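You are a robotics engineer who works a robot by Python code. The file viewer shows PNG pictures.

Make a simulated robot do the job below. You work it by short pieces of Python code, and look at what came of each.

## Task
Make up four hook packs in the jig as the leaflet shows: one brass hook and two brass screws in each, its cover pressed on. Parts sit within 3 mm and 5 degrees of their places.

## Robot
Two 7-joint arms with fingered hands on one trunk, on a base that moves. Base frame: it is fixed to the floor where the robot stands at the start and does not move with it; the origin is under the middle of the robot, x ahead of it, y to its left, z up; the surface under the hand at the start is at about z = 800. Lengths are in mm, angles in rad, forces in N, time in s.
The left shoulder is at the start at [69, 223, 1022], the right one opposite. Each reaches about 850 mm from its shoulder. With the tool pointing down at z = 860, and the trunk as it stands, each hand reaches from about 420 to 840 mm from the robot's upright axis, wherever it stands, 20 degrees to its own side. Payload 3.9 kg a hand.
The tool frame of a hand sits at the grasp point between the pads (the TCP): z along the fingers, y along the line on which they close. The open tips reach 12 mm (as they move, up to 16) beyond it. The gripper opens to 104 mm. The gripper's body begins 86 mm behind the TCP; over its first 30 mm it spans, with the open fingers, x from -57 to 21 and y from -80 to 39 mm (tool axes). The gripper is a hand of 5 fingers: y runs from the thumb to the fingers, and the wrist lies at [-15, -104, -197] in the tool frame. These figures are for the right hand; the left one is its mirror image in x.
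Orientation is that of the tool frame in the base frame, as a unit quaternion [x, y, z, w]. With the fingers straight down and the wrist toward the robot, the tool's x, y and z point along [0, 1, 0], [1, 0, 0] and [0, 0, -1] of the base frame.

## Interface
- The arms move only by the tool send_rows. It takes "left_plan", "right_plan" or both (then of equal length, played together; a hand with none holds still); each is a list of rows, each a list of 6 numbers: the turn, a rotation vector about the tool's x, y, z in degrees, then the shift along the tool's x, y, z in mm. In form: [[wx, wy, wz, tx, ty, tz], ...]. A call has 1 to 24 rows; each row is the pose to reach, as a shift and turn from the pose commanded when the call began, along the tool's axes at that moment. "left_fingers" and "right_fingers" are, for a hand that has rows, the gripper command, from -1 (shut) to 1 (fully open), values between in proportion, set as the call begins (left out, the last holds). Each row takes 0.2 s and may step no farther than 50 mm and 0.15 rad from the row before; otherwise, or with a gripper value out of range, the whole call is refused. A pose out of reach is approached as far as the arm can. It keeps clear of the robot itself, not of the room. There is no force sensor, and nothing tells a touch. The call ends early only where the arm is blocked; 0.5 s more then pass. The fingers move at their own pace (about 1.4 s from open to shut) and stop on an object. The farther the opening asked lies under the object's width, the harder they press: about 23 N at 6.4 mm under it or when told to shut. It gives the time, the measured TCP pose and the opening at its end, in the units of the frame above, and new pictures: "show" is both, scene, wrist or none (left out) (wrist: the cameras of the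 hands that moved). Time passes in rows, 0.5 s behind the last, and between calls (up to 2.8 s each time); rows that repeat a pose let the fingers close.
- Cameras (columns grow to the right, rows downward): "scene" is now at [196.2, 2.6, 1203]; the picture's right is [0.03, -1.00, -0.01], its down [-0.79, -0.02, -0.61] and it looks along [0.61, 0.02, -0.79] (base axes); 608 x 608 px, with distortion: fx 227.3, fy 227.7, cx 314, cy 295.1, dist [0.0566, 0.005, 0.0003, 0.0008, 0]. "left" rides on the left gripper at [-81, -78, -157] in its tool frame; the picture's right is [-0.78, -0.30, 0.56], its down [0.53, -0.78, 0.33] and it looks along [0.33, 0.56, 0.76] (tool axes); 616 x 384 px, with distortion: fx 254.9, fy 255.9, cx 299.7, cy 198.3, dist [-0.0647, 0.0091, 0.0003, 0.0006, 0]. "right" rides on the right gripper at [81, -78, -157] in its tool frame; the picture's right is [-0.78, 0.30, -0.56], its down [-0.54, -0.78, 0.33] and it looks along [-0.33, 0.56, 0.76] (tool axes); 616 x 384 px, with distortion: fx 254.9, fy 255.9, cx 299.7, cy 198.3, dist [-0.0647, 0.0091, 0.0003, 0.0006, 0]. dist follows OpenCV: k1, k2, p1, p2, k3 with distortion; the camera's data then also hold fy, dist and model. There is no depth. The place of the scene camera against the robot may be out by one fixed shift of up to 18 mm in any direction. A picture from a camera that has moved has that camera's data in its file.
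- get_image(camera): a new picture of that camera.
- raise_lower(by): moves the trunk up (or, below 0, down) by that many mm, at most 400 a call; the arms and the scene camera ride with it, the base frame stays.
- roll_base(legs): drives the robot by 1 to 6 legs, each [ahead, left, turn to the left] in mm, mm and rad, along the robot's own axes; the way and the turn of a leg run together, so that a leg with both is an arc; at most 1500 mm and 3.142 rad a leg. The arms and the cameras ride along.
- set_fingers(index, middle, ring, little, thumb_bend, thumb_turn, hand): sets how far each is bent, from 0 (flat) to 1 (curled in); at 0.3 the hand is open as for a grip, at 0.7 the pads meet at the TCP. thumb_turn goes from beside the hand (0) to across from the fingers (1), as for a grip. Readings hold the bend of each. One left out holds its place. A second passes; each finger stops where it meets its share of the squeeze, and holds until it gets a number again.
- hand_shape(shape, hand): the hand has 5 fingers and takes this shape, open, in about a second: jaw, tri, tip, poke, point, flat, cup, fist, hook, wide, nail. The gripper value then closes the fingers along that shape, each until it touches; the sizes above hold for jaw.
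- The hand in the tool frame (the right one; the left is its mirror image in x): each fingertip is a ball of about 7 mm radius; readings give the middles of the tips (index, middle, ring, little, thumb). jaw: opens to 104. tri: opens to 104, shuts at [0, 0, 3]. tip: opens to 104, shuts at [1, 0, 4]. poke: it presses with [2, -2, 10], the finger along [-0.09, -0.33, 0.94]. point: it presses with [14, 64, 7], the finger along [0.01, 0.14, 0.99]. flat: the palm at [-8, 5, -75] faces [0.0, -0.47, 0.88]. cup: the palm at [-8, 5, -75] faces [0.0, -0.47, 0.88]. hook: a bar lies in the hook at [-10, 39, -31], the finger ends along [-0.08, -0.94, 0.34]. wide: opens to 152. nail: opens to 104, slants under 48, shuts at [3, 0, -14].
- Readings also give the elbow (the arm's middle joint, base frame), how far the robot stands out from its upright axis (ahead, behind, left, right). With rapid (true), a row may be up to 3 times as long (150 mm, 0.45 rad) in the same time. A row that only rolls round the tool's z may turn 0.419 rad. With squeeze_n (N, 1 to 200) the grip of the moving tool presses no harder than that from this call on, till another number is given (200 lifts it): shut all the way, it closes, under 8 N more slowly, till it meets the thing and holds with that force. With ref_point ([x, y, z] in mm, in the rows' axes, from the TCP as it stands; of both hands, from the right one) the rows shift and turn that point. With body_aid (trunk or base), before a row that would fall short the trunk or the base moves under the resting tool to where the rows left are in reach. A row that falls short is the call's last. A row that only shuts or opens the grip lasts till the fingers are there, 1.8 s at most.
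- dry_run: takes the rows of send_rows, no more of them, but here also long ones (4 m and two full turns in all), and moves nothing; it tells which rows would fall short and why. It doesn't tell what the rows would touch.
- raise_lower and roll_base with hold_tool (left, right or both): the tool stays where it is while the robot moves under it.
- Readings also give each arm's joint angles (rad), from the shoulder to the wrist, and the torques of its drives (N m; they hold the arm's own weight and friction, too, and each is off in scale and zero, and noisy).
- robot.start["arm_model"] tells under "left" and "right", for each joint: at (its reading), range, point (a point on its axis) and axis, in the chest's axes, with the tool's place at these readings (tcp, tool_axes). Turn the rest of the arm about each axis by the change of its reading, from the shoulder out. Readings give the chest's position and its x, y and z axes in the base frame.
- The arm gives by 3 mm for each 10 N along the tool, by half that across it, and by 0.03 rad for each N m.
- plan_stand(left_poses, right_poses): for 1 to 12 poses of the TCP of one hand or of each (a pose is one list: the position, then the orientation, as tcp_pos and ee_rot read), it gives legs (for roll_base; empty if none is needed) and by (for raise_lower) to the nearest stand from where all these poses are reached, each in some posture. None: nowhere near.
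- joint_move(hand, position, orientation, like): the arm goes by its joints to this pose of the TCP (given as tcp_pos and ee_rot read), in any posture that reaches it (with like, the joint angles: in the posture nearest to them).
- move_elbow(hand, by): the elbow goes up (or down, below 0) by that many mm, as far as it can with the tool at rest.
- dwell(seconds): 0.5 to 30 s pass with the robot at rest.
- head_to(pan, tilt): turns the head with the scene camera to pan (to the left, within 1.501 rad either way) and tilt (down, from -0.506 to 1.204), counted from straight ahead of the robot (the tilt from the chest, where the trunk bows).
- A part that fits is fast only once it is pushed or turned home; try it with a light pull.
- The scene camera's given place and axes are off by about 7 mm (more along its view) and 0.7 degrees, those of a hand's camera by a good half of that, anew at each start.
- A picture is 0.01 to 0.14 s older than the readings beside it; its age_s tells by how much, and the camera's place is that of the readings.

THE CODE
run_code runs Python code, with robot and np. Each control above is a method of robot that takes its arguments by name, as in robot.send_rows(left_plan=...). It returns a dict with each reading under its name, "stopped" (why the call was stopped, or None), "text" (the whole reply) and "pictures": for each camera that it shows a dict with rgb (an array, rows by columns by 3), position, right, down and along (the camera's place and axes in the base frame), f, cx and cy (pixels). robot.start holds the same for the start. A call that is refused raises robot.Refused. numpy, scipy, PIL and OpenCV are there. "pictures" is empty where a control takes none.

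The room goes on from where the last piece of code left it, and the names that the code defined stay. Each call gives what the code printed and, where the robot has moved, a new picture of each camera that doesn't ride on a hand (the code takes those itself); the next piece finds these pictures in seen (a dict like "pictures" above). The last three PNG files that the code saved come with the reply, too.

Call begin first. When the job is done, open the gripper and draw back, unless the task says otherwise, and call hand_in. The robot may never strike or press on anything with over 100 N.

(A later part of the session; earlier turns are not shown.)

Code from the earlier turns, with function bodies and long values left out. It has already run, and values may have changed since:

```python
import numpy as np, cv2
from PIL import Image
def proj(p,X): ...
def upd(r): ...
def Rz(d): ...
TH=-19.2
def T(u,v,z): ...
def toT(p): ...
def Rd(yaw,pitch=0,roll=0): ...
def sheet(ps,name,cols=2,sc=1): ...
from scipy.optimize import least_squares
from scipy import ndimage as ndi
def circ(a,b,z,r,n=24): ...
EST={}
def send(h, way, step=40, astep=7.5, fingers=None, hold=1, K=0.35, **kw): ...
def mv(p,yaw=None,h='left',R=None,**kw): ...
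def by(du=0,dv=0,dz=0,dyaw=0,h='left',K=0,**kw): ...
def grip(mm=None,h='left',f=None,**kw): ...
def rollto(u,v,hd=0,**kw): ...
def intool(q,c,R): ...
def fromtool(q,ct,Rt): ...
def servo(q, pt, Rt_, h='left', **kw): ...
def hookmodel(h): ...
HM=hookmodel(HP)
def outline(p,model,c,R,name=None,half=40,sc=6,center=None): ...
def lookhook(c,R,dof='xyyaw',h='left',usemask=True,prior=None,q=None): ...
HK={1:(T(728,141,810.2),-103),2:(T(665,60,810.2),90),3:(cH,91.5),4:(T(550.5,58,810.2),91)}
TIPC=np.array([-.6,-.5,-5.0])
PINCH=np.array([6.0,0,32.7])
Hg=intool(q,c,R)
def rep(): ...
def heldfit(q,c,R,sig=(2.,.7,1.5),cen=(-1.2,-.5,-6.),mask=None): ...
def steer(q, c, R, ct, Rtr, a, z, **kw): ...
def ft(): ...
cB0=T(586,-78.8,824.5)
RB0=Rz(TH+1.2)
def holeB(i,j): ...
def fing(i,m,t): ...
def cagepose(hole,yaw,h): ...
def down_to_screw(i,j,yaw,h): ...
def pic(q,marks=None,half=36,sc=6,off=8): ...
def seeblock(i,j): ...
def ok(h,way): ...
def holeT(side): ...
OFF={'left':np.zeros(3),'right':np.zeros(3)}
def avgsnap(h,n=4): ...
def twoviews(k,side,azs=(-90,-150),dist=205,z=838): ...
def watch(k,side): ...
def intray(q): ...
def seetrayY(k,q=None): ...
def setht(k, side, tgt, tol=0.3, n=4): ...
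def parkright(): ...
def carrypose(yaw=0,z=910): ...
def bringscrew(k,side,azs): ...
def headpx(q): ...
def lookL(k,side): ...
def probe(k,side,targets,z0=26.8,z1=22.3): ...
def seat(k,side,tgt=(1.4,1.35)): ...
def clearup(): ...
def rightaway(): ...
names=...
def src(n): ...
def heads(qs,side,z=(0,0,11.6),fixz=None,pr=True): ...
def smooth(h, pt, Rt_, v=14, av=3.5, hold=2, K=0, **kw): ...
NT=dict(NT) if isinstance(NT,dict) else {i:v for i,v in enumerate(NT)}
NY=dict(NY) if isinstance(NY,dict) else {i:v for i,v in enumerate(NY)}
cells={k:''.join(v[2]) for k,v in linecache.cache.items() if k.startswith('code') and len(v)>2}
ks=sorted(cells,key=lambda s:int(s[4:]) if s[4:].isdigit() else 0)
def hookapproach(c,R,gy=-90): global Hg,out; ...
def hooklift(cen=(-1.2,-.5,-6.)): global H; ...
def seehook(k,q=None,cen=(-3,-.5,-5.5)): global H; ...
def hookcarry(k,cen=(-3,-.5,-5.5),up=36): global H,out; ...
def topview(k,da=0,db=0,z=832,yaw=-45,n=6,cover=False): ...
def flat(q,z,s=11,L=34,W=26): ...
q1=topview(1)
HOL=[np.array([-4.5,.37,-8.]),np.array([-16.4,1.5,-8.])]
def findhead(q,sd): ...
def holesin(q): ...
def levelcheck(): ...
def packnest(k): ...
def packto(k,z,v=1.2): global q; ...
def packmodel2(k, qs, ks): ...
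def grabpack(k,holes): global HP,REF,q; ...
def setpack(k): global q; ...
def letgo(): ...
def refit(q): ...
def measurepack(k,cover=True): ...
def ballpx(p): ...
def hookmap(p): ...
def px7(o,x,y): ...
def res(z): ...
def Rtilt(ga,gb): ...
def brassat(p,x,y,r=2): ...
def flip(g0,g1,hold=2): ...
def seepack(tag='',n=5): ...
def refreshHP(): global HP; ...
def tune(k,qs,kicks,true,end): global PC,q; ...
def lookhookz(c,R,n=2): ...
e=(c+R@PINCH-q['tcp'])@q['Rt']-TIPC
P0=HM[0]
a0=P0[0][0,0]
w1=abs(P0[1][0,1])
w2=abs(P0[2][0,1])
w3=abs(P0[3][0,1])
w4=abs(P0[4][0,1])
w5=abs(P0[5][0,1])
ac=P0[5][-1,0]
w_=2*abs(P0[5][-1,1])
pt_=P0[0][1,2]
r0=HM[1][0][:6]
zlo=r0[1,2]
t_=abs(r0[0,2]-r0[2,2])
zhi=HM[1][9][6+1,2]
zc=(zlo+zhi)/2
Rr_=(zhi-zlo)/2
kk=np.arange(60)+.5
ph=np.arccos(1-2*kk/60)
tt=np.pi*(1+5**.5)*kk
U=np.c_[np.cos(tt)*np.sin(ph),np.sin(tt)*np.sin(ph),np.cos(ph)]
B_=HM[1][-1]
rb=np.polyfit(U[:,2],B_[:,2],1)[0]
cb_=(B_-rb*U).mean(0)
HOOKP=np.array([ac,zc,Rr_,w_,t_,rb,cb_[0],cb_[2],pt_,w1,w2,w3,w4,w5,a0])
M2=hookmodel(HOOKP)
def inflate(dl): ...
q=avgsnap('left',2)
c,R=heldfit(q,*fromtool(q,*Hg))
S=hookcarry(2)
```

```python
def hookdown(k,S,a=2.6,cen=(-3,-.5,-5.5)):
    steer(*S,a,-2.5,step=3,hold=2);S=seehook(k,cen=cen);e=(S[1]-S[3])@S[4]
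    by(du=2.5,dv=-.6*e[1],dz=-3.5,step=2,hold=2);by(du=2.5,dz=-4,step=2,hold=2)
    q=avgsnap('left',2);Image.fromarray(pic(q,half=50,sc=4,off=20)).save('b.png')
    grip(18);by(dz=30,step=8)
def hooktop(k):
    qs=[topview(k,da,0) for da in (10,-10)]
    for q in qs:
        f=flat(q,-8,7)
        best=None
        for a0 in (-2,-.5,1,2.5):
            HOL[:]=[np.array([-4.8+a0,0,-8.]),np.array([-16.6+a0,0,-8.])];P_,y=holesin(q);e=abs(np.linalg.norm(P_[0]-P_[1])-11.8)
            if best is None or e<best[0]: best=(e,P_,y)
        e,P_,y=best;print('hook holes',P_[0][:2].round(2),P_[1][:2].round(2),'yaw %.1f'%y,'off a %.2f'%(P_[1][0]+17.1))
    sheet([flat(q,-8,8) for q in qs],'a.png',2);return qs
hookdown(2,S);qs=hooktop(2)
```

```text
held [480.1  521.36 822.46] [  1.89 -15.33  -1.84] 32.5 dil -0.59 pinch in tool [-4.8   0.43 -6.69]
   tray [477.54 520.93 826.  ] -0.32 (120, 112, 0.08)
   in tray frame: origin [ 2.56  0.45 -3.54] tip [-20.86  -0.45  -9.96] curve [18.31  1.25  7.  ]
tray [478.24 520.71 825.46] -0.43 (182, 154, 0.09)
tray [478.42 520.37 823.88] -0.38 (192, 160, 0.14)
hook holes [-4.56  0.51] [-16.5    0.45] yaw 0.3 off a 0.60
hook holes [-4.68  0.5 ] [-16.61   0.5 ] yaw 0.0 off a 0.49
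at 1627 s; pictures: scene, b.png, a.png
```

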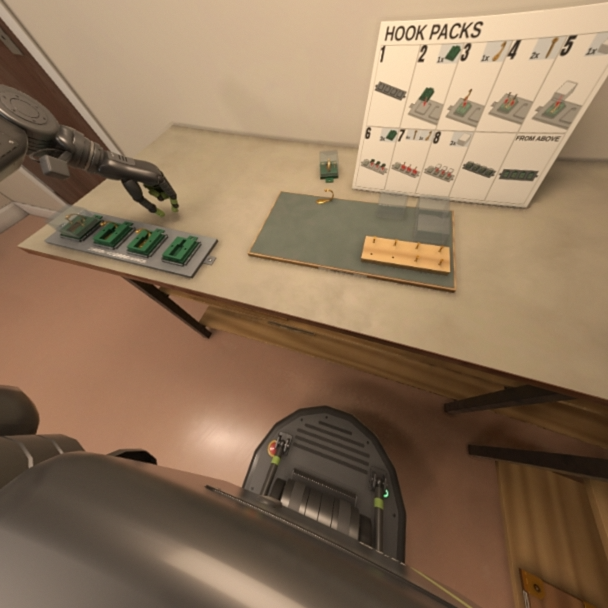

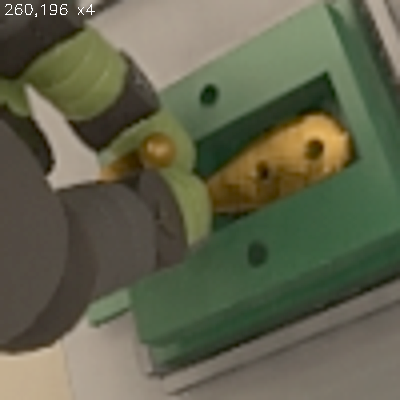

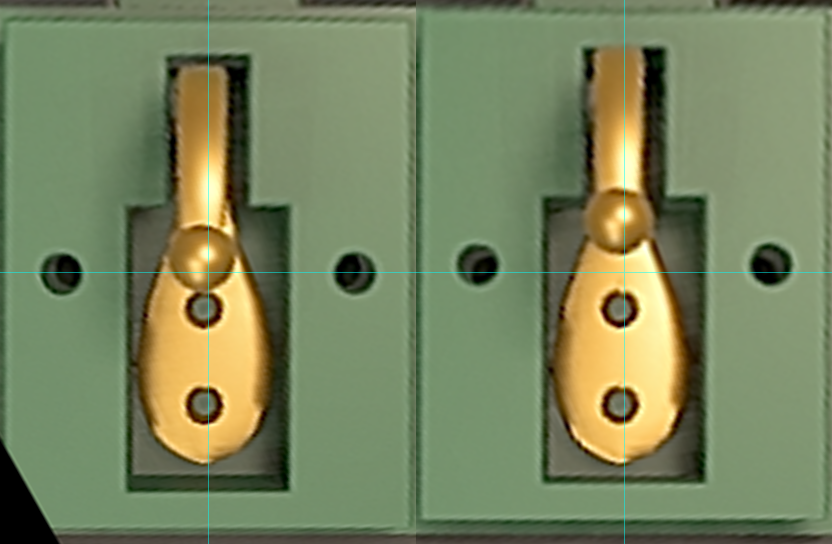

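```python
mv((600,400,900),-10)
q,c,R=hookapproach(HK[1][0],Rz(TH+HK[1][1]),gy=90)
Image.fromarray(outline(q,HM,c,R,half=45,sc=6)).save('a.png')
```

```text
hook [734.59 137.81 810.2 ] [-68.05  -0.     0.  ] 117.6 pinch pt in tool [-2.53 -0.18 24.78]
hook [734.55 137.81 810.2 ] [-67.98  -0.     0.  ] 129.3 pinch pt in tool [-2.52 -0.21 24.78]
hook [733.69 137.78 810.2 ] [-68.83  -0.     0.  ] 151.0 pinch pt in tool [-1.47 -1.    4.92]
hook [735.39 137.05 810.2 ] [-69.23  -0.     0.  ] 132.5 pinch pt in tool [ 0.2  -0.09 -4.54]
cmd [736.83 132.57 838.97] err [-0.02 -0.09 -0.37] [-0.03  0.    0.07] w 16.2 tips [[0.4, 15.3, 3.0], [9.2, -4.9, -46.0], [0.5, -15.9, 2.9]]
at 1635 s; pictures: scene, a.png
```

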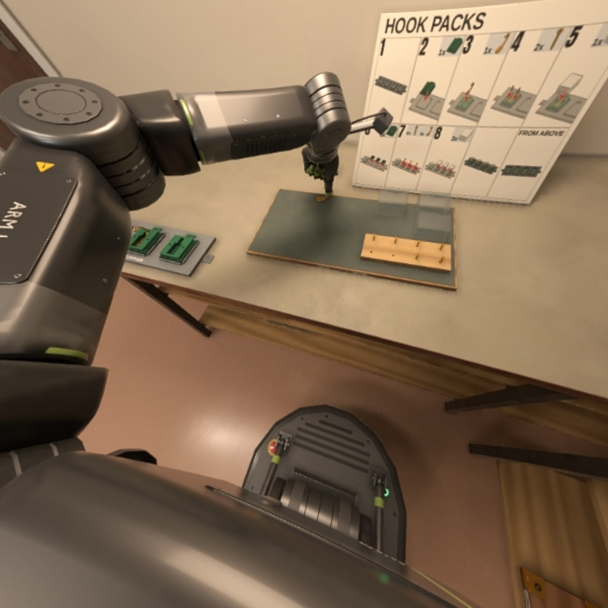

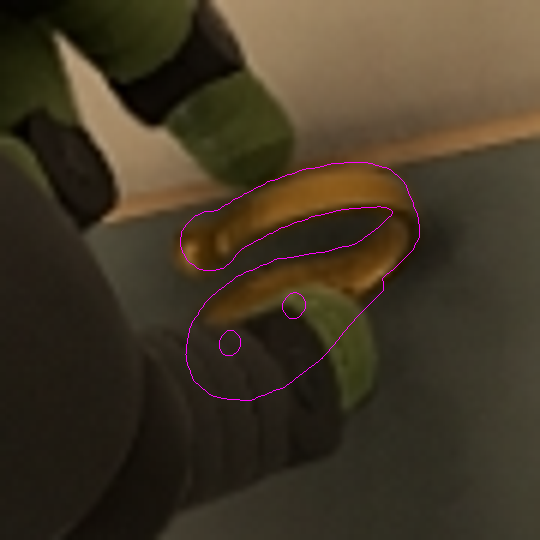

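```python
out=[];grip(1,squeeze_n=1);rep()
for k in range(4): by(dz=3.5)
upd(robot.dwell(seconds=1));q=rep()
out=[outline(q,HM,*fromtool(q,*Hg),half=45,sc=5),out[0]];out[1]=np.array(Image.fromarray(out[1]).resize((450,450)));sheet(out,'a.png',2)
```

```text
1636.4 0.0 [-2.3 12.   1.4] [-1.05 -1.5   3.7 ]
1639.6 0.0 [-2.3 12.   1.4] [-1.05 -1.5   3.7 ]
at 1640 s; pictures: scene, a.png
```

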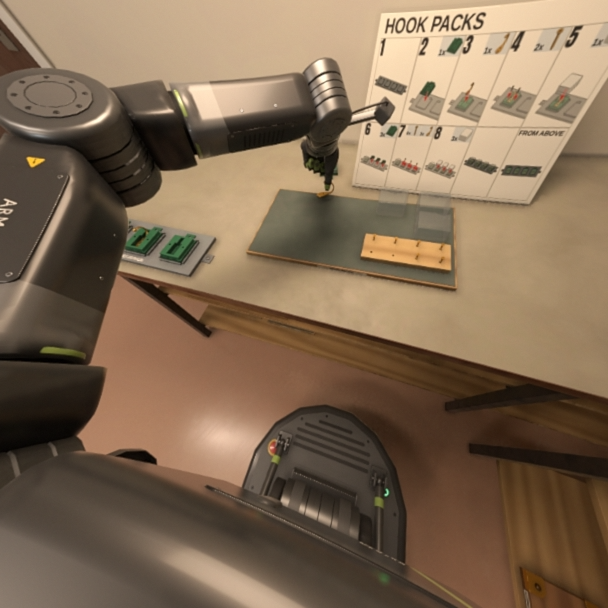

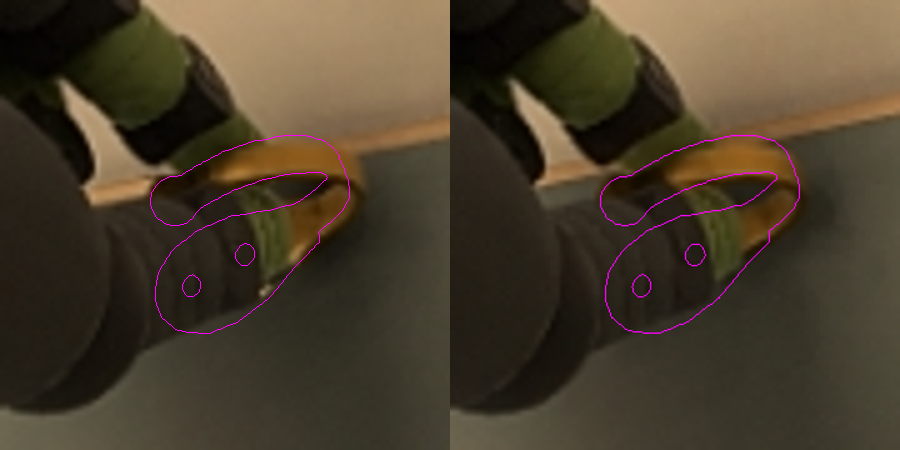

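```python
p0,R0_=EST['left'];z0=toT(p0)[2];W=[(T(610,190,z0+3),Rd(85))];assert ok('left',W)
smooth('left',*W[0],v=16,av=4,hold=2)
p0,R0_=EST['left'];smooth('left',p0-[0,0,12],R0_,v=4,hold=1);by(du=2.5,dz=-3.5,step=2,hold=2);by(du=2,dz=-3.5,step=2,hold=2)
grip(18);by(dz=30,step=8);by(dz=30,step=15)
send('left',[(T(600,200,900),Rd(0)),(T(612,190,885),Rd(-90))],hold=2)
q=avgsnap('left',2);q,c,R=lookhook(T(606,190,810.2),Rz(TH-3),q=q);q,c,R=lookhook(c,R,q=q);Image.fromarray(outline(q,HM,c,R,half=45,sc=6)).save('a.png')
```

```text
hook [606.59 191.43 810.2 ] [-12.31  -0.     0.  ] 12.8 pinch pt in tool [ 1.07  0.49 40.47]
hook [606.6  191.43 810.2 ] [-12.3  -0.    0. ] 12.8 pinch pt in tool [ 1.08  0.49 40.47]
at 1658 s; pictures: scene, a.png
```

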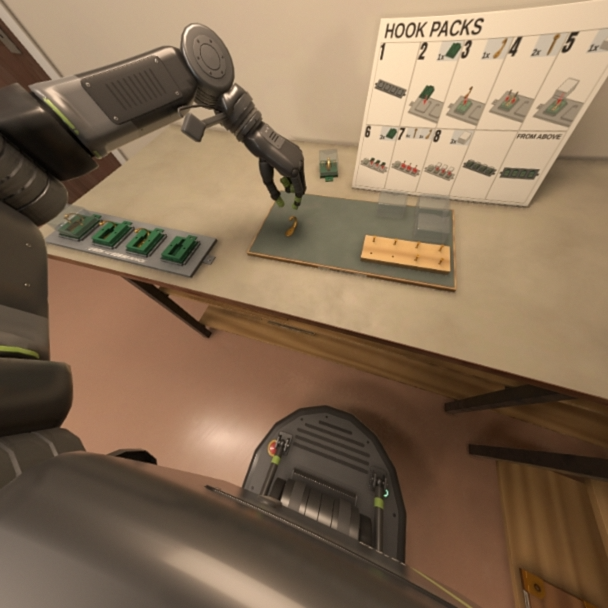

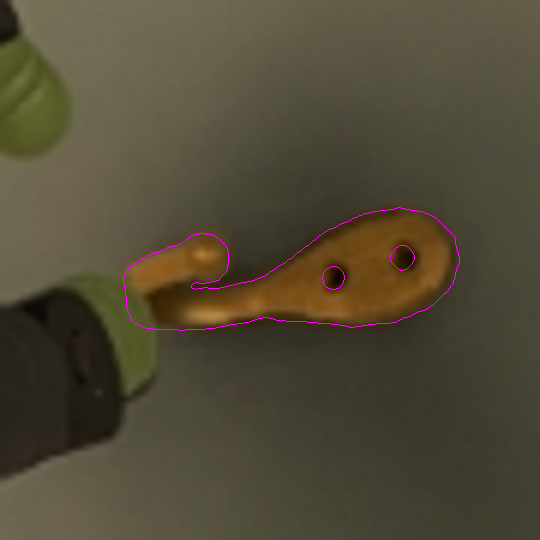

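```python
q,c,R=hookapproach(c,R)
e=(c+R@PINCH-q['tcp'])@q['Rt']-TIPC;assert np.abs(e).max()<1.8,e
q,c,R=hooklift();assert toT(c)[2]>817
S=hookcarry(3,up=30)
```

```text
hook [607.29 190.87 810.2 ] [-12.05  -0.     0.  ] 16.7 pinch pt in tool [-0.29 -0.11 21.82]
hook [607.29 190.86 810.2 ] [-12.03  -0.     0.  ] 15.7 pinch pt in tool [-0.29 -0.1  21.82]
hook [606.62 190.86 810.2 ] [-12.56  -0.     0.  ] 13.6 pinch pt in tool [0.05 0.35 7.38]
hook [606.05 190.75 810.2 ] [-12.5  -0.    0. ] 26.9 pinch pt in tool [-1.51 -1.11 -5.79]
hook [606.44 191.81 810.2 ] [-12.61  -0.     0.  ] 26.3 pinch pt in tool [-1.19 -1.27 -5.14]
cmd [612.88 189.12 839.07] err [ 0.69 -0.44  0.53] [-0.2  -0.08 -0.17] w 16.4 tips [[-1.0, 15.0, 4.3], [8.6, -4.0, -46.7], [-0.1, -15.5, 2.8]]
1664.6 0.0 [-0.1 12.5  2.1] [-0.45  1.35  3.65]
1668.1 0.0 [-0.1 12.5  2.1] [-0.45  1.35  3.65]
hook [607.14 189.22 825.65] [-16.91  -9.32  -2.06] 18.8 pinch pt in tool [-3.97  0.17 -6.71]
held [607.28 188.99 825.3 ] [-17.03  -8.99  -2.55] 18.2 dil 0.22 pinch in tool [-3.56  0.09 -6.34]
held [485.94 425.39 845.26] [ -2.04 -39.44  -0.42] 46.7 dil -0.46 pinch in tool [-12.8   -0.36  -3.16]
   tray [477.75 426.65 826.  ] -1.22 (130, 130, 0.07)
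   in tray frame: origin [ 8.22 -1.09 19.26] tip [-10.55  -0.82   3.82] curve [18.31 -1.19 35.32]
held [479.55 425.87 834.26] [ -1.62 -40.17  -0.05] 42.1 dil -0.34 pinch in tool [-12.65  -0.41  -3.  ]
   tray [476.55 426.82 826.  ] -1.33 (97, 97, 0.05)
   in tray frame: origin [ 3.03 -0.88  8.26] tip [-15.54  -0.78  -7.42] curve [12.91 -0.92 24.45]
held [480.14 425.49 829.1 ] [ -0.57 -34.94  -0.43] 27.2 dil -0.3 pinch in tool [-9.72  0.12 -4.93]
   tray [477.08 426.26 826.  ] -1.14 (88, 88, 0.05)
   in tray frame: origin [ 3.07 -0.71  3.1 ] tip [-16.84  -0.9  -10.82] curve [14.39 -0.55 18.32]
at 1678 s; pictures: scene, a.png
```

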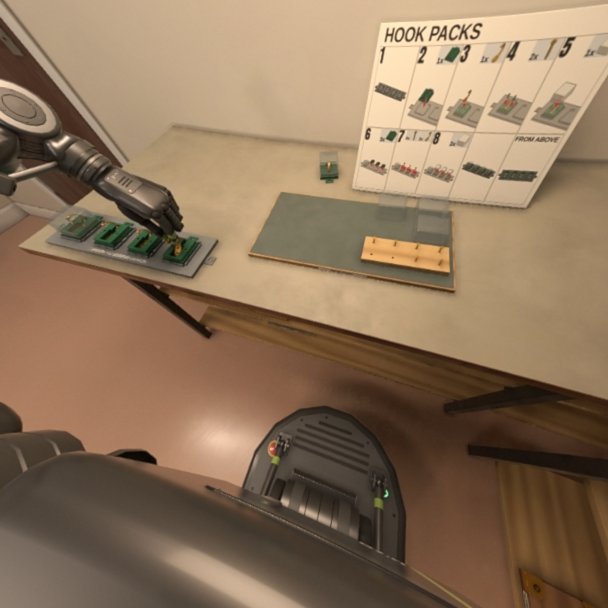

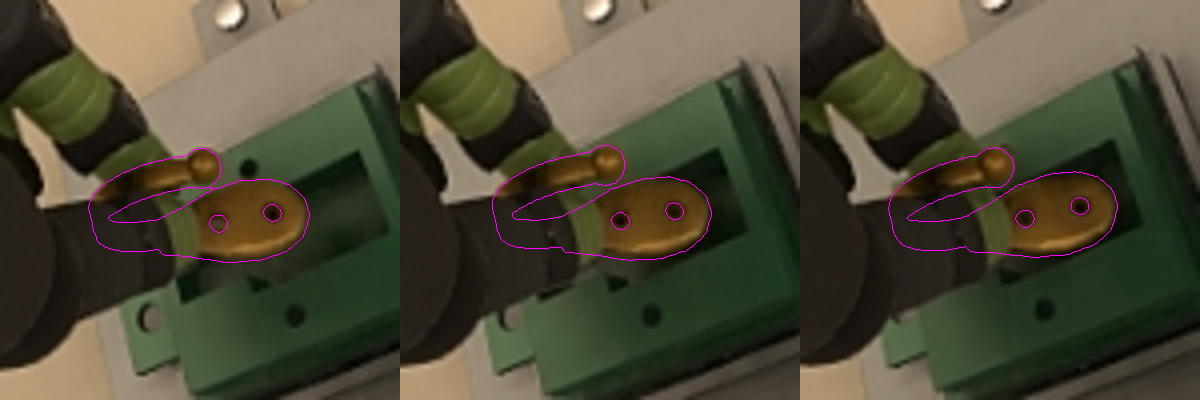

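```python
out=[];print('tcp in tray',(S[0]['tcp']-S[3])@S[4])
for du,dz in ((2,-4),(2.5,-4),(2.5,-4)):
    by(du=du,dv=.2,dz=dz,step=2,hold=2);q=seetrayY(3);print('tcp in tray',(q['tcp']-q['ct'])@q['Rtr']);out.append(outline(q,HM,q['ct']+q['Rtr']@[-.5,0,-10],q['Rtr'],half=50,sc=4))
sheet(out,'a.png',3)
```

```text
tcp in tray [-1.06  0.46 28.45]
tcp in tray [ 0.46  1.26 25.24]
tcp in tray [ 2.22  1.84 20.94]
tcp in tray [ 5.    1.59 16.55]
at 1681 s; pictures: scene, a.png
```

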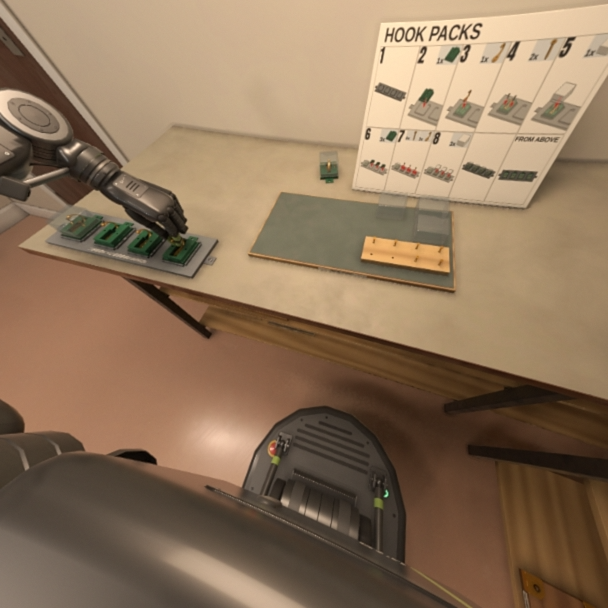

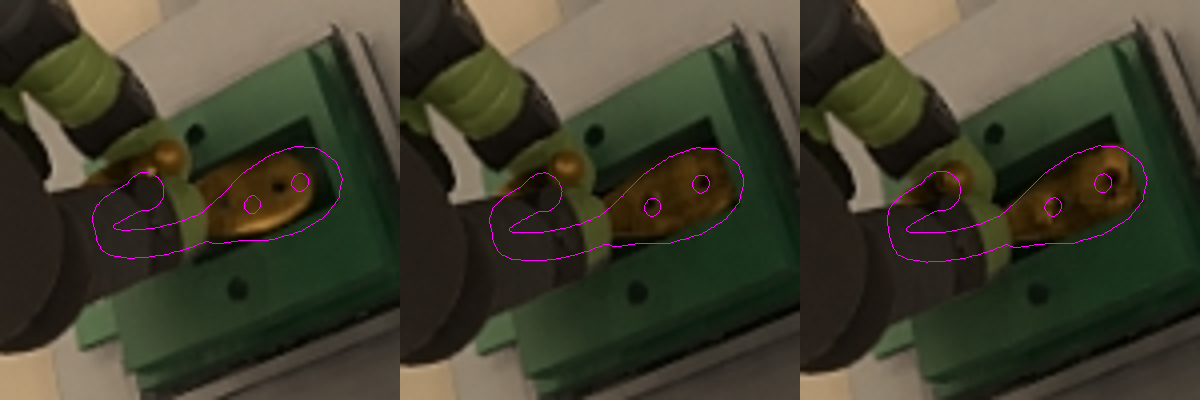

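```python
by(du=2.5,dv=-.5,dz=-1.5,step=1.5,hold=2);grip(18);by(dz=30,step=8);qs=hooktop(3)
```

```text
tray [477.11 425.15 826.6 ] -1.24 (182, 160, 0.12)
tray [478.12 425.72 825.05] -1.21 (187, 158, 0.13)
hook holes [-6.03 -0.98] [-17.96  -1.21] yaw 1.1 off a -0.86
hook holes [-6.17 -0.95] [-18.06  -1.25] yaw 1.5 off a -0.96
at 1688 s; pictures: scene, a.png
```

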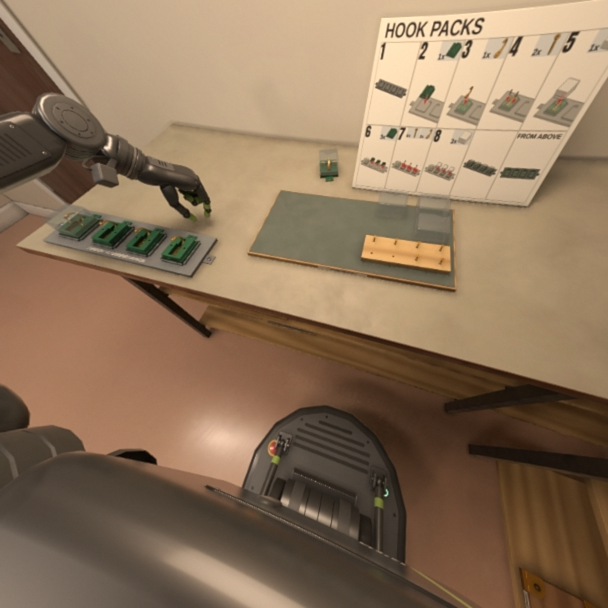

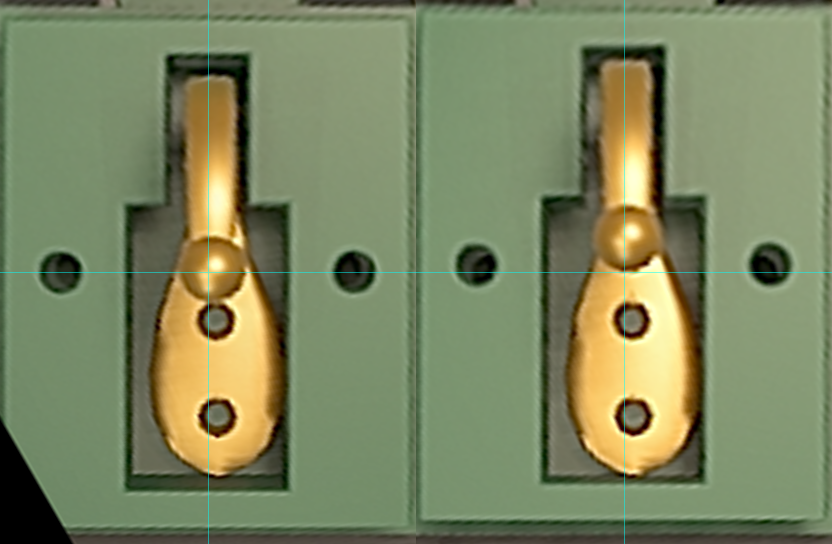

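```python
def holefit(q,sd):
    p=intray(q);F=cv2.GaussianBlur(q['f32'][...,1],(0,0),.4);an=np.arange(0,360,10)*np.pi/180;C=np.c_[np.cos(an),np.sin(an),0*an];z=np.array([0,0,2.4])
    for it in range(3):
        X=holeT(sd)+[z[0],z[1],0];uv=proj(p,X+z[2]*C);cc=proj(p,X)[0];n=(uv-cc)/np.linalg.norm(uv-cc,axis=1)[:,None]
        ss=np.arange(-1.5,1.51,.1);pts=uv[:,None]+ss[None,:,None]*n[:,None];val=ndi.map_coordinates(F,[pts[...,1],pts[...,0]],order=3);g=val[:,8:]-val[:,:-8];t=uv+ss[4:-4][g.argmax(1)][:,None]*n
        z=least_squares(lambda y:((proj(p,holeT(sd)+[y[0],y[1],0]+y[2]*C)-t)*n).sum(1),z,loss='cauchy',f_scale=.3).x
    return z
for q in qs+[q1]:
    print('cam',intray(q)['position'].round(1),holefit(q,1).round(2),holefit(q,-1).round(2));q2=refit(dict(q));print('   pocket-only fit',holefit(q2,1).round(2),holefit(q2,-1).round(2))
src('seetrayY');print(OFF)
```

```text
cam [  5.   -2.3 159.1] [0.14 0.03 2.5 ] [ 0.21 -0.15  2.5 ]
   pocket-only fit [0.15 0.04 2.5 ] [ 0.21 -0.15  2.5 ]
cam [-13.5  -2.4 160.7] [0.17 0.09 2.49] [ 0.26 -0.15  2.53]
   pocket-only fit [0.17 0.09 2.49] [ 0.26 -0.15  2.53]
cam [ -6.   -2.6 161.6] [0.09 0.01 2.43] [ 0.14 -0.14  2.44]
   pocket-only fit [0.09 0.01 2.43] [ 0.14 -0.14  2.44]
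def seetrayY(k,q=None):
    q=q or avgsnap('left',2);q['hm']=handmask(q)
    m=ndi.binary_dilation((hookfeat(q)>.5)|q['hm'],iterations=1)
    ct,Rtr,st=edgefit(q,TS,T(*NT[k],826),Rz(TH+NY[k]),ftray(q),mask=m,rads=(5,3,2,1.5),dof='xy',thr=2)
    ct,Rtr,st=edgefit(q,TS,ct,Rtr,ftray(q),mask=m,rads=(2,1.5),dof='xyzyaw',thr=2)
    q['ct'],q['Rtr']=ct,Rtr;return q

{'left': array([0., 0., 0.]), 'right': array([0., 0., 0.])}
at 1688 s; pictures: none, as the robot has not moved
```

```python
def holeT(side): return np.array([.15,17.47*side,0])
def pickscrew(i,j,yaw=0):
    global out
    hole=cB0+RB0@holeB(i,j)
    parkright();carrypose();rollto(10,max(-105,toT(hole)[1]-60))
    fing(.65,.65,.65)
    pt,Rt_=cagepose(hole,yaw,13.5)
    assert ok('left',[(pt+[0,0,70],Rt_),(pt,Rt_)])
    send('left',[(pt+[0,0,70],Rt_)]);send('left',[(pt+[0,0,22],Rt_)],step=15,hold=2)
    out=[];down_to_screw(i,j,yaw,22);down_to_screw(i,j,yaw,15);down_to_screw(i,j,yaw,13);q=seeblock(i,j)
    fing(.685,.69,.685);fing(.70,.708,.70);q=seeblock(i,j)
    by(dz=6,step=2);q=seeblock(i,j)
    by(dz=10,step=3);by(dz=12,step=4);q=seeblock(i,j)
    sheet(out,'a.png',2);print('head px',headpx(avgsnap('left',2)))
carrypose(0,915);upd(robot.hand_shape(shape='tri',hand='left'));grip(20,squeeze_n=5)
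pickscrew(1,0)
```

```text
base [ 10.5  -68.46   0.18]
tips [[-5.4, 12.9, 4.7], [11.9, 13.9, 3.6], [-0.3, -13.8, 3.0]] [0.66, 0.65, 0.95, 0.96, 0.65, 1.0] 13.2
block [585.96 -80.4  824.06] [ 1.24 -0.    0.  ] (148, 147, 0.04)
  hole in tool [ 0.58 -0.09 35.45]
block [585.4  -79.44 824.23] [ 1.29 -0.    0.  ] (130, 129, 0.03)
  hole in tool [ 1.19  0.61 21.51]
block [586.15 -80.41 824.26] [ 1.24 -0.    0.  ] (127, 127, 0.04)
  hole in tool [ 3.14  0.23 15.7 ]
block [586.02 -80.75 823.77] [ 1.14 -0.    0.  ] (129, 129, 0.04)
  hole in tool [ 1.1   1.31 12.62]
tips [[-5.6, 9.1, 3.5], [11.1, 8.8, 4.0], [1.0, -10.8, 3.5]] [0.69, 0.69, 0.95, 0.96, 0.68, 1.0] 5.8
tips [[-5.5, 7.3, 3.7], [11.3, 7.1, 4.1], [-1.5, -7.8, 3.2]] [0.7, 0.7, 0.95, 0.96, 0.7, 1.0] 0.5
block [586.06 -80.74 823.81] [ 1.13 -0.    0.  ] (129, 127, 0.04)
  hole in tool [ 1.19  1.3  12.69]
block [585.29 -79.38 823.7 ] [ 1.19 -0.    0.  ] (134, 134, 0.04)
  hole in tool [ 1.34  1.04 18.71]
block [586.01 -79.93 823.67] [ 1.33 -0.    0.  ] (145, 145, 0.06)
  hole in tool [ 0.63  1.59 40.61]
head px (array([295.36, 241.49]), np.float32(67.32607))
at 1711 s; pictures: scene, a.png
```

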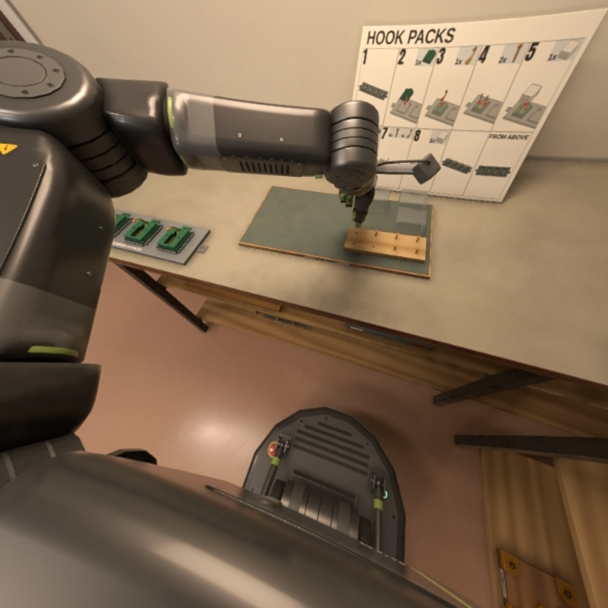

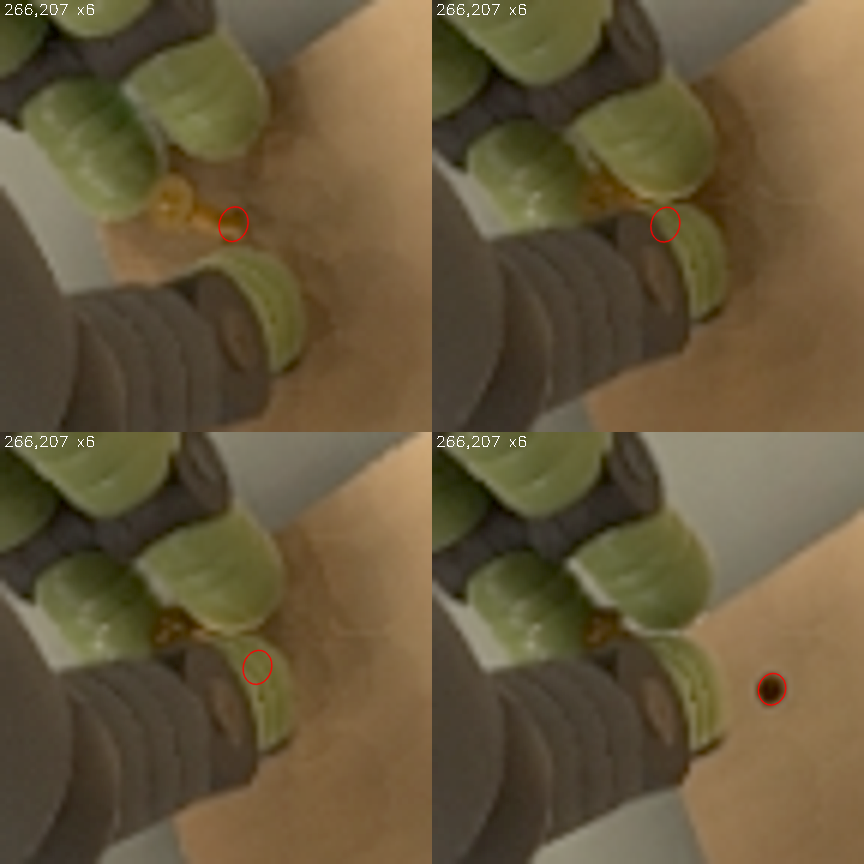

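```python
_tv=twoviews
def twoviews(k,side,azs=(-90,-150),dist=205,z=846): return _tv(k,side,azs,dist,z)
TIP0=np.array([1.7,2.6,25.3])
qs=bringscrew(1,-1,(-90,-150));print(ft())
```

```text
base [-15.5  414.56  -0.17]
hole in tool [ 1.71  2.91 27.9 ]
   tray right [482.36 613.14 826.  ] -1.27 (114, 96, 0.14)
   tray right [480.1  612.96 826.  ] -0.66 (84, 84, 0.07)
[[ -5.5   7.3   3.7]
 [ 11.3   7.1   4.1]
 [ 25.2  -6.5 -55.2]
 [ 36.9  -7.6 -62. ]
 [ -1.5  -7.8   3.2]]
at 1729 s; pictures: scene, b.png, a.png
```

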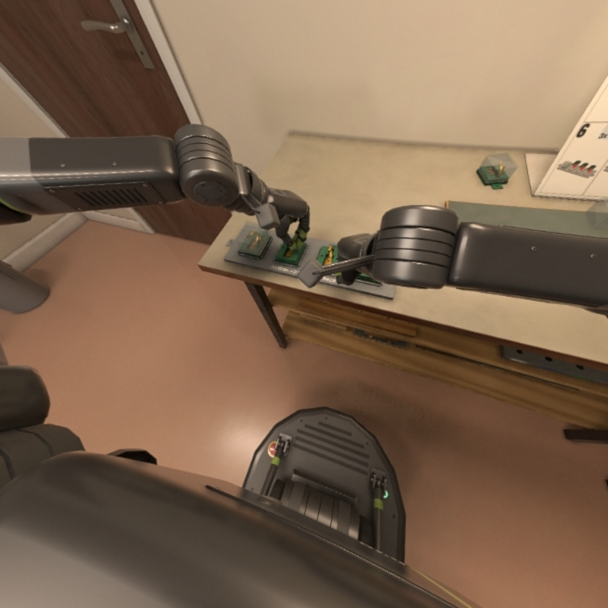

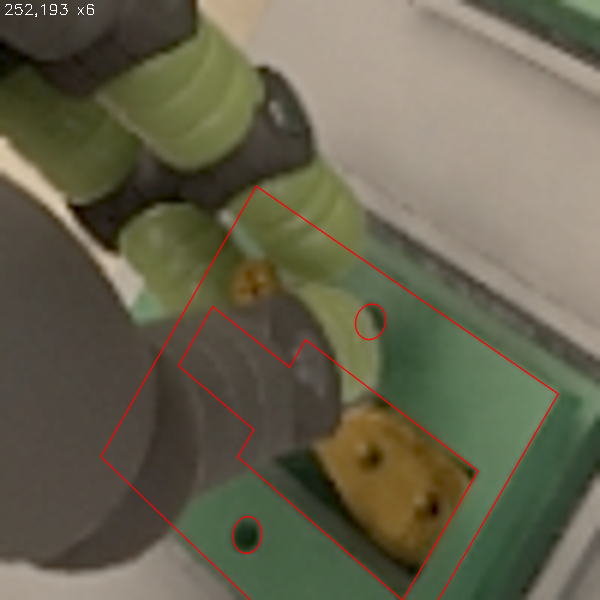

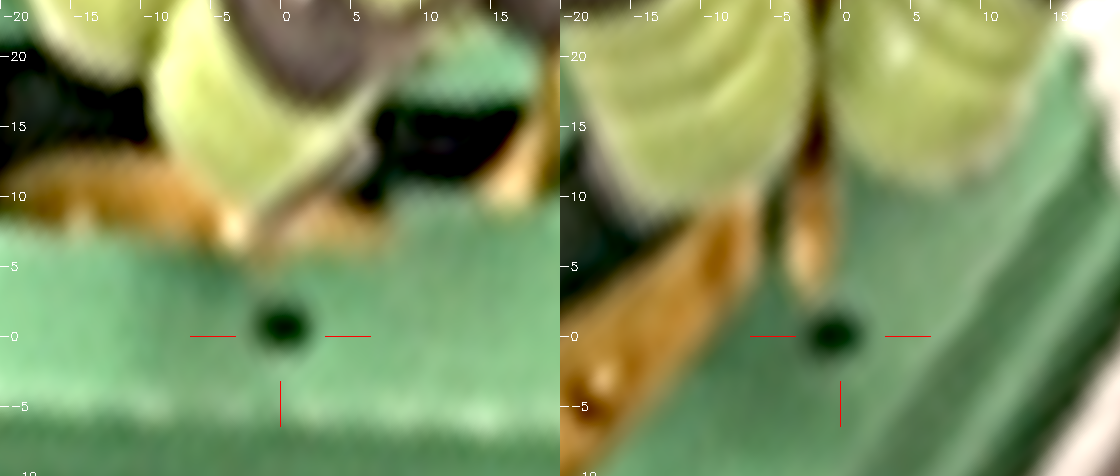

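```python
good=probe(1,-1,[(1.5,1.1),(2.2,1.7),(.8,1.7),(1.5,.3),(2.4,.7)]);print(good)
Image.fromarray(watch(1,-1)).save('a.png')
```

```text
setht 2 [ 1.71  0.95 27.14]
hole in tool [ 1.7   0.93 27.13] head px [294.15 239.92] 44.5
hole in tool [ 2.38  2.08 22.46] head px [294.17 239.73] 45.8
  try (1.5, 1.1) head moved [ 0.02 -0.19]
True
   tray right [480.19 612.82 826.  ] -0.99 (61, 59, 0.09)
   tray left [480.04 614.68 824.3 ] -0.99 (57, 57, 0.06)
hole in tool [ 2.43  2.06 22.46]
at 1733 s; pictures: scene, a.png
```

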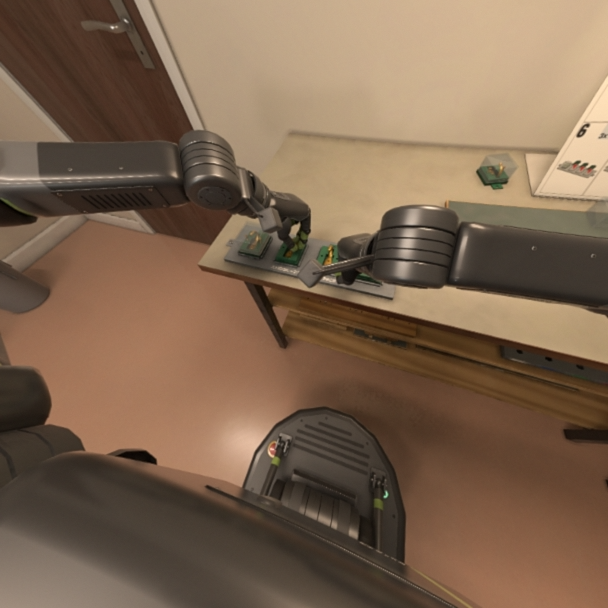

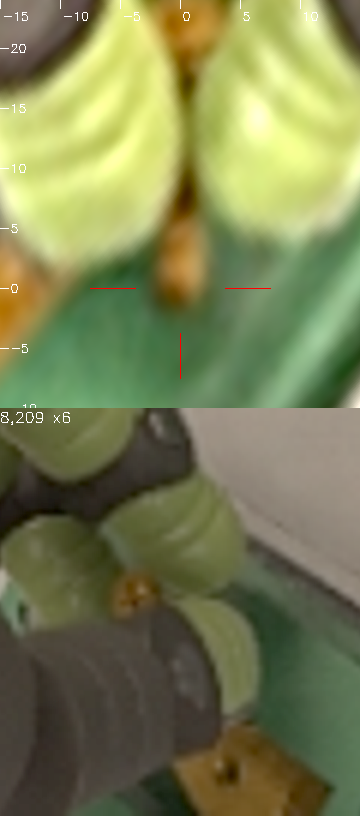

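```python
def lean(h):
    h=np.asarray(h);return np.degrees(np.hypot(*np.clip(np.abs(h)-.65,0,None))/11.7),np.degrees(max(0,np.hypot(*h)-.73)/11.7)
def screwtop(k,sides,cover=False,vs=((0,-2),(25,-2))):
    qs=[topview(k,da,db,cover=cover) for da,db in vs];o={}
    if cover: qs=[refit(q) for q in qs]
    for sd in sides:
        zs=np.array([findhead(q,sd) for q in qs]);o[sd]=zs.mean(0);z3=heads(qs,sd,(*o[sd],11.7),pr=False)
        print('screw',k,sd,zs.round(2).tolist(),'z %.1f'%z3[2],'lean %.1f (square hole) %.1f (round)'%lean(o[sd]))
    sheet([flat(q,0,8) for q in qs],'b.png',2);return qs,o
setht(1,-1,(1.6,1.3,18.5),tol=.6,n=1);lookL(1,-1)
seat(1,-1,(1.5,1.2))
clearup();rightaway();parkright()
qs,o=screwtop(1,(-1,))
```

```text
setht 0 [ 2.4   2.07 22.43]
hole in tool [ 2.06  0.3  18.17] head px [293.94 239.76] 43.9
  setht 2 [ 1.03  0.69 13.53]
hole in tool [ 1.48  1.5  14.94] head px [294.17 239.67] 44.9
hole in tool [ 2.03  1.9  12.68] head px [293.76 239.52] 55.6
  setht 2 [ 1.37  1.05 14.55]
hole in tool [ 1.34  1.06 14.5 ] head px [294.87 240.26] 36.7
hole in tool [ 1.4   1.52 12.56] head px [294.63 239.93] 45.9
hole in tool [ 1.41  1.51 12.55] head ab [0.55 0.22] off 0.59 head in tool [1.9  1.85 0.5 ]
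tips [[-5.9, 8.1, 3.2], [10.8, 8.0, 3.8], [-0.1, -10.7, 3.0]] [0.69, 0.69, 0.95, 0.96, 0.68, 1.0] 4.1
tips [[-6.2, 9.3, 4.5], [10.7, 10.3, 4.6], [-0.4, -11.1, 3.7]] [0.69, 0.68, 0.95, 0.96, 0.68, 1.0] 5.8
tips [[-6.1, 12.2, 4.1], [10.8, 11.8, 4.0], [0.6, -13.3, 3.0]] [0.66, 0.66, 0.95, 0.96, 0.66, 1.0] 10.9
hole in tool [ 1.56  1.63 12.75] head ab [1.42 0.52] off 1.51 head in tool [2.76 2.55 1.15]
tray [481.35 614.91 825.82] -0.8 (174, 164, 0.12)
tray [479.77 615.28 825.09] -0.76 (134, 124, 0.09)
screw 1 -1 [[1.26, 1.69], [1.2, 1.68]] z 11.9 lean 5.8 (square hole) 6.6 (round)
at 1756 s; pictures: scene, a.png, b.png
```

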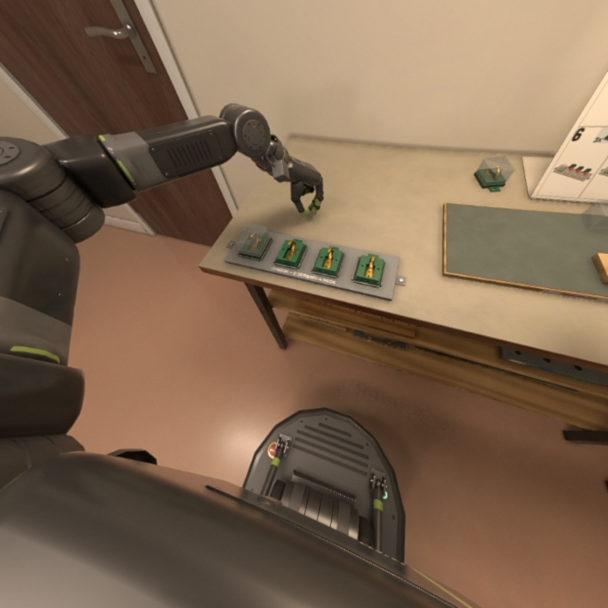

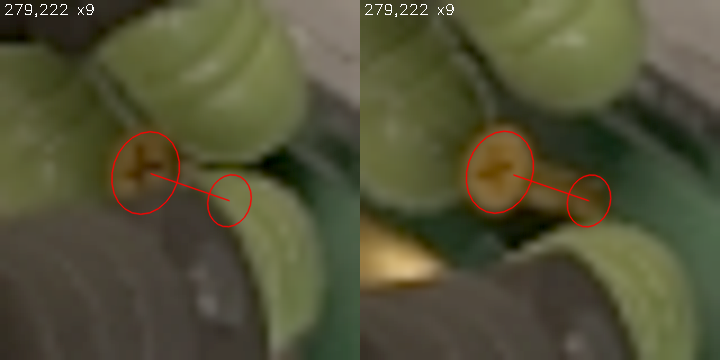

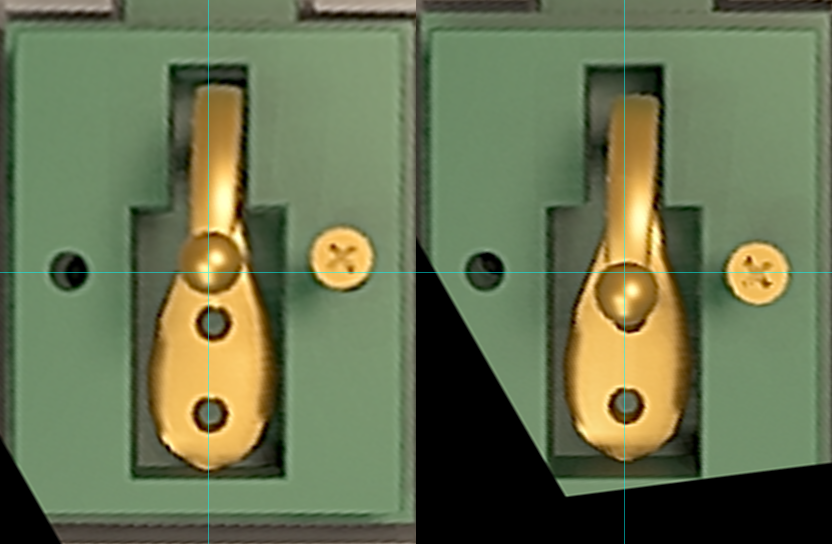

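```python
def fq(i,m,t): return upd(robot.set_fingers(index=i,middle=m,thumb_bend=t,hand='left'))
def headnow(k,sd,n=4):
    q=seetrayY(k,avgsnap('left',n));h=findhead(q,sd);hole=q['ct']+q['Rtr']@holeT(sd);q['ht']=(hole-q['tcp'])@q['Rt'];q['h']=h
    q['im']=pic(q,[circ(*h,11.6,3.5)@q['Rtr'].T+hole,circ(0,0,0,2.3)+hole],half=20,sc=7,off=4);return q
def cageover(k,sd,ht=(2.3,1.5,15.3),tol=.4):
    fq(.645,.645,.63);Rt=Rd(45*sd);hole=T(*NT[k],826)+Rz(TH+NY[k])@holeT(sd);pt=hole-Rt@np.array([ht[0],ht[1],45]);pc=EST['left'][0]
    send('left',[(np.r_[pc[:2],max(pc[2],890)],EST['left'][1]),(np.r_[pt[:2],890],Rt),(pt,Rt)],step=30,hold=2)
    for z in (28,ht[2]):
        q=seetrayY(k);servo(q,q['ct']+q['Rtr']@holeT(sd)-Rt@np.array([ht[0],ht[1],z]),Rt,step=5,hold=2)
    setht(k,sd,ht,tol=tol,n=5)
cageover(1,-1);q=headnow(1,-1);print('head',q['h'],'hole',q['ht']);out=[q['im']]
for t in (.68,.69,.697,.704):
    fq(.645,.645,t);th=ft()[4];q=headnow(1,-1);print(t,th,'head',q['h'].round(2),'hole',q['ht']);out.append(q['im'])
fq(.645,.645,.68);fq(.645,.645,.63);q=headnow(1,-1);print('head',q['h'],'hole',q['ht']);out.append(q['im']);sheet(out,'a.png',3)
```

```text
setht 4 [ 2.09  1.92 15.05]
head [1.04 1.69] hole [ 2.56  1.45 14.92]
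0.68 [ -0.9 -10.7   2.9] head [1.39 1.74] hole [ 2.58  1.54 15.21]
0.69 [-0.8 -8.5  3.6] head [2.32 0.13] hole [ 2.53  1.57 15.2 ]
0.697 [-0.8 -8.5  3.6] head [2.26 0.2 ] hole [ 2.49  1.59 15.18]
0.704 [-1.1 -8.3  3. ] head [1.1 0.2] hole [ 2.5   1.54 15.2 ]
head [1.16 1.75] hole [ 2.6   1.55 15.18]
at 1771 s; pictures: scene, a.png
```

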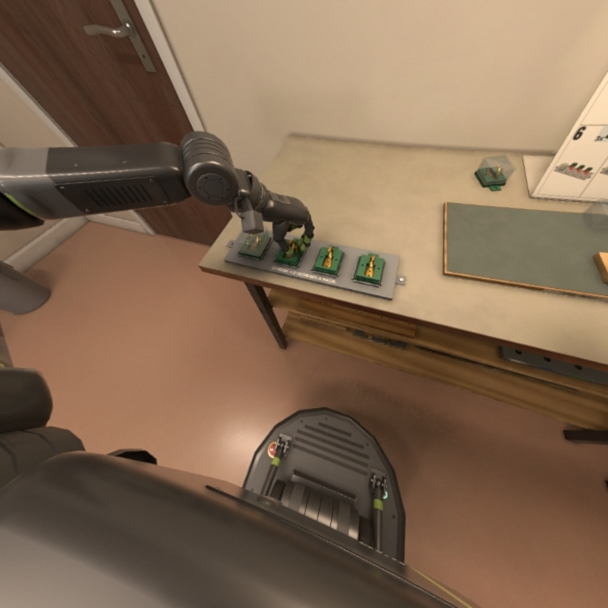

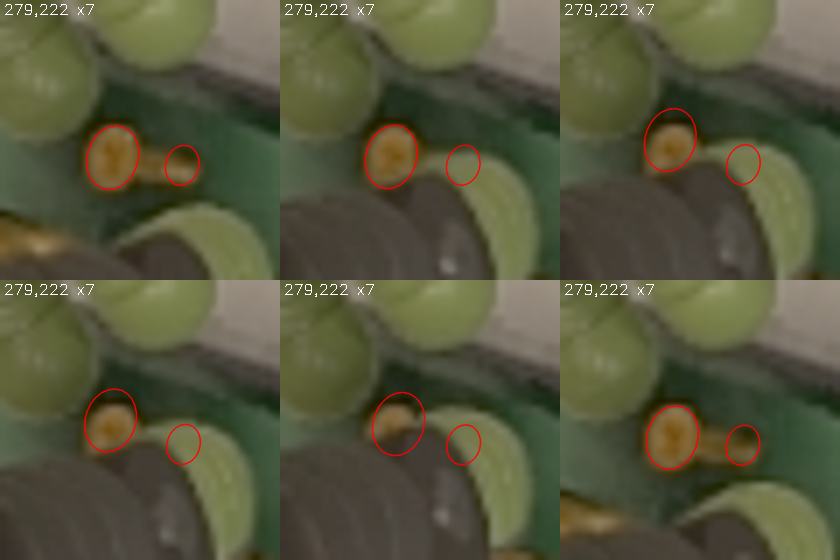

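```python
setht(1,-1,(0,1.8,15.3),tol=.4,n=5);out=[]
for t in (.705,.718):
    fq(.645,.645,.68);fq(.645,.645,t);th=ft()[4];q=headnow(1,-1);out.append(q['im'])
    fq(.645,.645,.69);fq(.645,.645,.63);q=headnow(1,-1);print(t,th,'head after',q['h'].round(2),'hole',q['ht']);out.append(q['im'])
sheet(out,'a.png',4)
```

```text
setht 1 [ 0.09  1.75 14.9 ]
0.705 [-1.1 -7.9  3.1] head after [1.4  2.02] hole [ 0.08  1.73 14.82]
0.718 [-0.8 -4.9  2.3] head after [1.57 2.08] hole [-0.13  2.   14.83]
at 1779 s; pictures: scene, a.png
```

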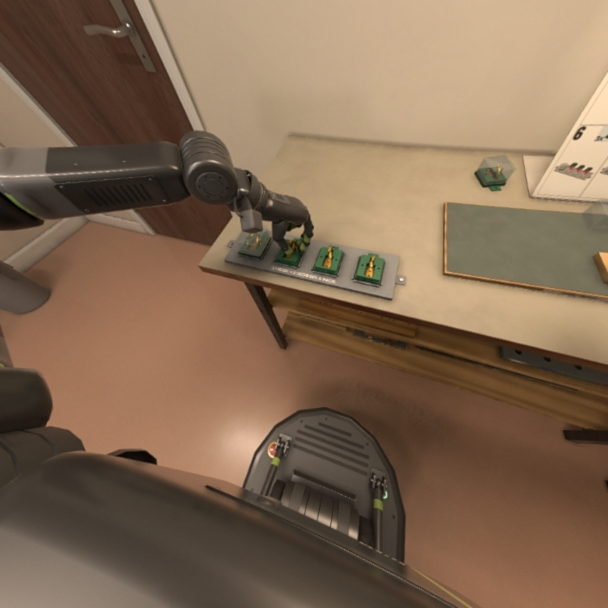

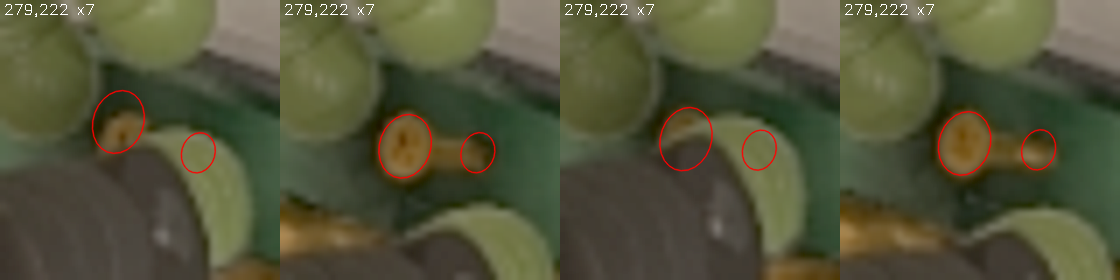

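```python
def saturate(k,sd,d=3.0):
    setht(k,sd,(1.9,1.6,12.7),tol=.6,n=3)
    fq(.68,.685,.68);fq(.70,.708,.70)
    setht(k,sd,(1.9,1.6-d,12.7),tol=.45,n=3)
    fq(.69,.695,.685);fq(.66,.66,.65);fq(.645,.645,.63)
    q=headnow(k,sd);print('saturated: head',q['h'].round(2),'hole',q['ht']);return q
q=saturate(1,-1);out=[q['im']]
setht(1,-1,(2.5,1.5,15.3),tol=.4,n=5);q=headnow(1,-1);print('head',q['h'].round(2));out.append(q['im'])
for b in (.665,.675,.685):
    fq(b,b,.63);q=headnow(1,-1);print(b,ft()[:2,:2].tolist(),'head',q['h'].round(2),'hole',q['ht']);out.append(q['im'])
sheet(out,'a.png',3)
```

```text
setht 2 [ 2.08  1.7  13.3 ]
  setht 2 [ 1.44 -1.72 12.98]
saturated: head [ 1.5  -1.77] hole [ 1.62 -1.75 11.33]
  setht 4 [ 2.76  1.57 15.63]
head [ 1.48 -1.95]
0.665 [[-5.6, 12.1], [11.1, 12.8]] head [ 1.6  -1.92] hole [ 2.82  1.54 15.72]
0.675 [[-6.0, 10.4], [11.2, 10.8]] head [ 0.6  -1.98] hole [ 2.79  1.57 15.79]
0.685 [[-5.8, 9.3], [10.3, 10.8]] head [ 0.12 -1.99] hole [ 2.8   1.51 15.69]
at 1796 s; pictures: scene, a.png
```

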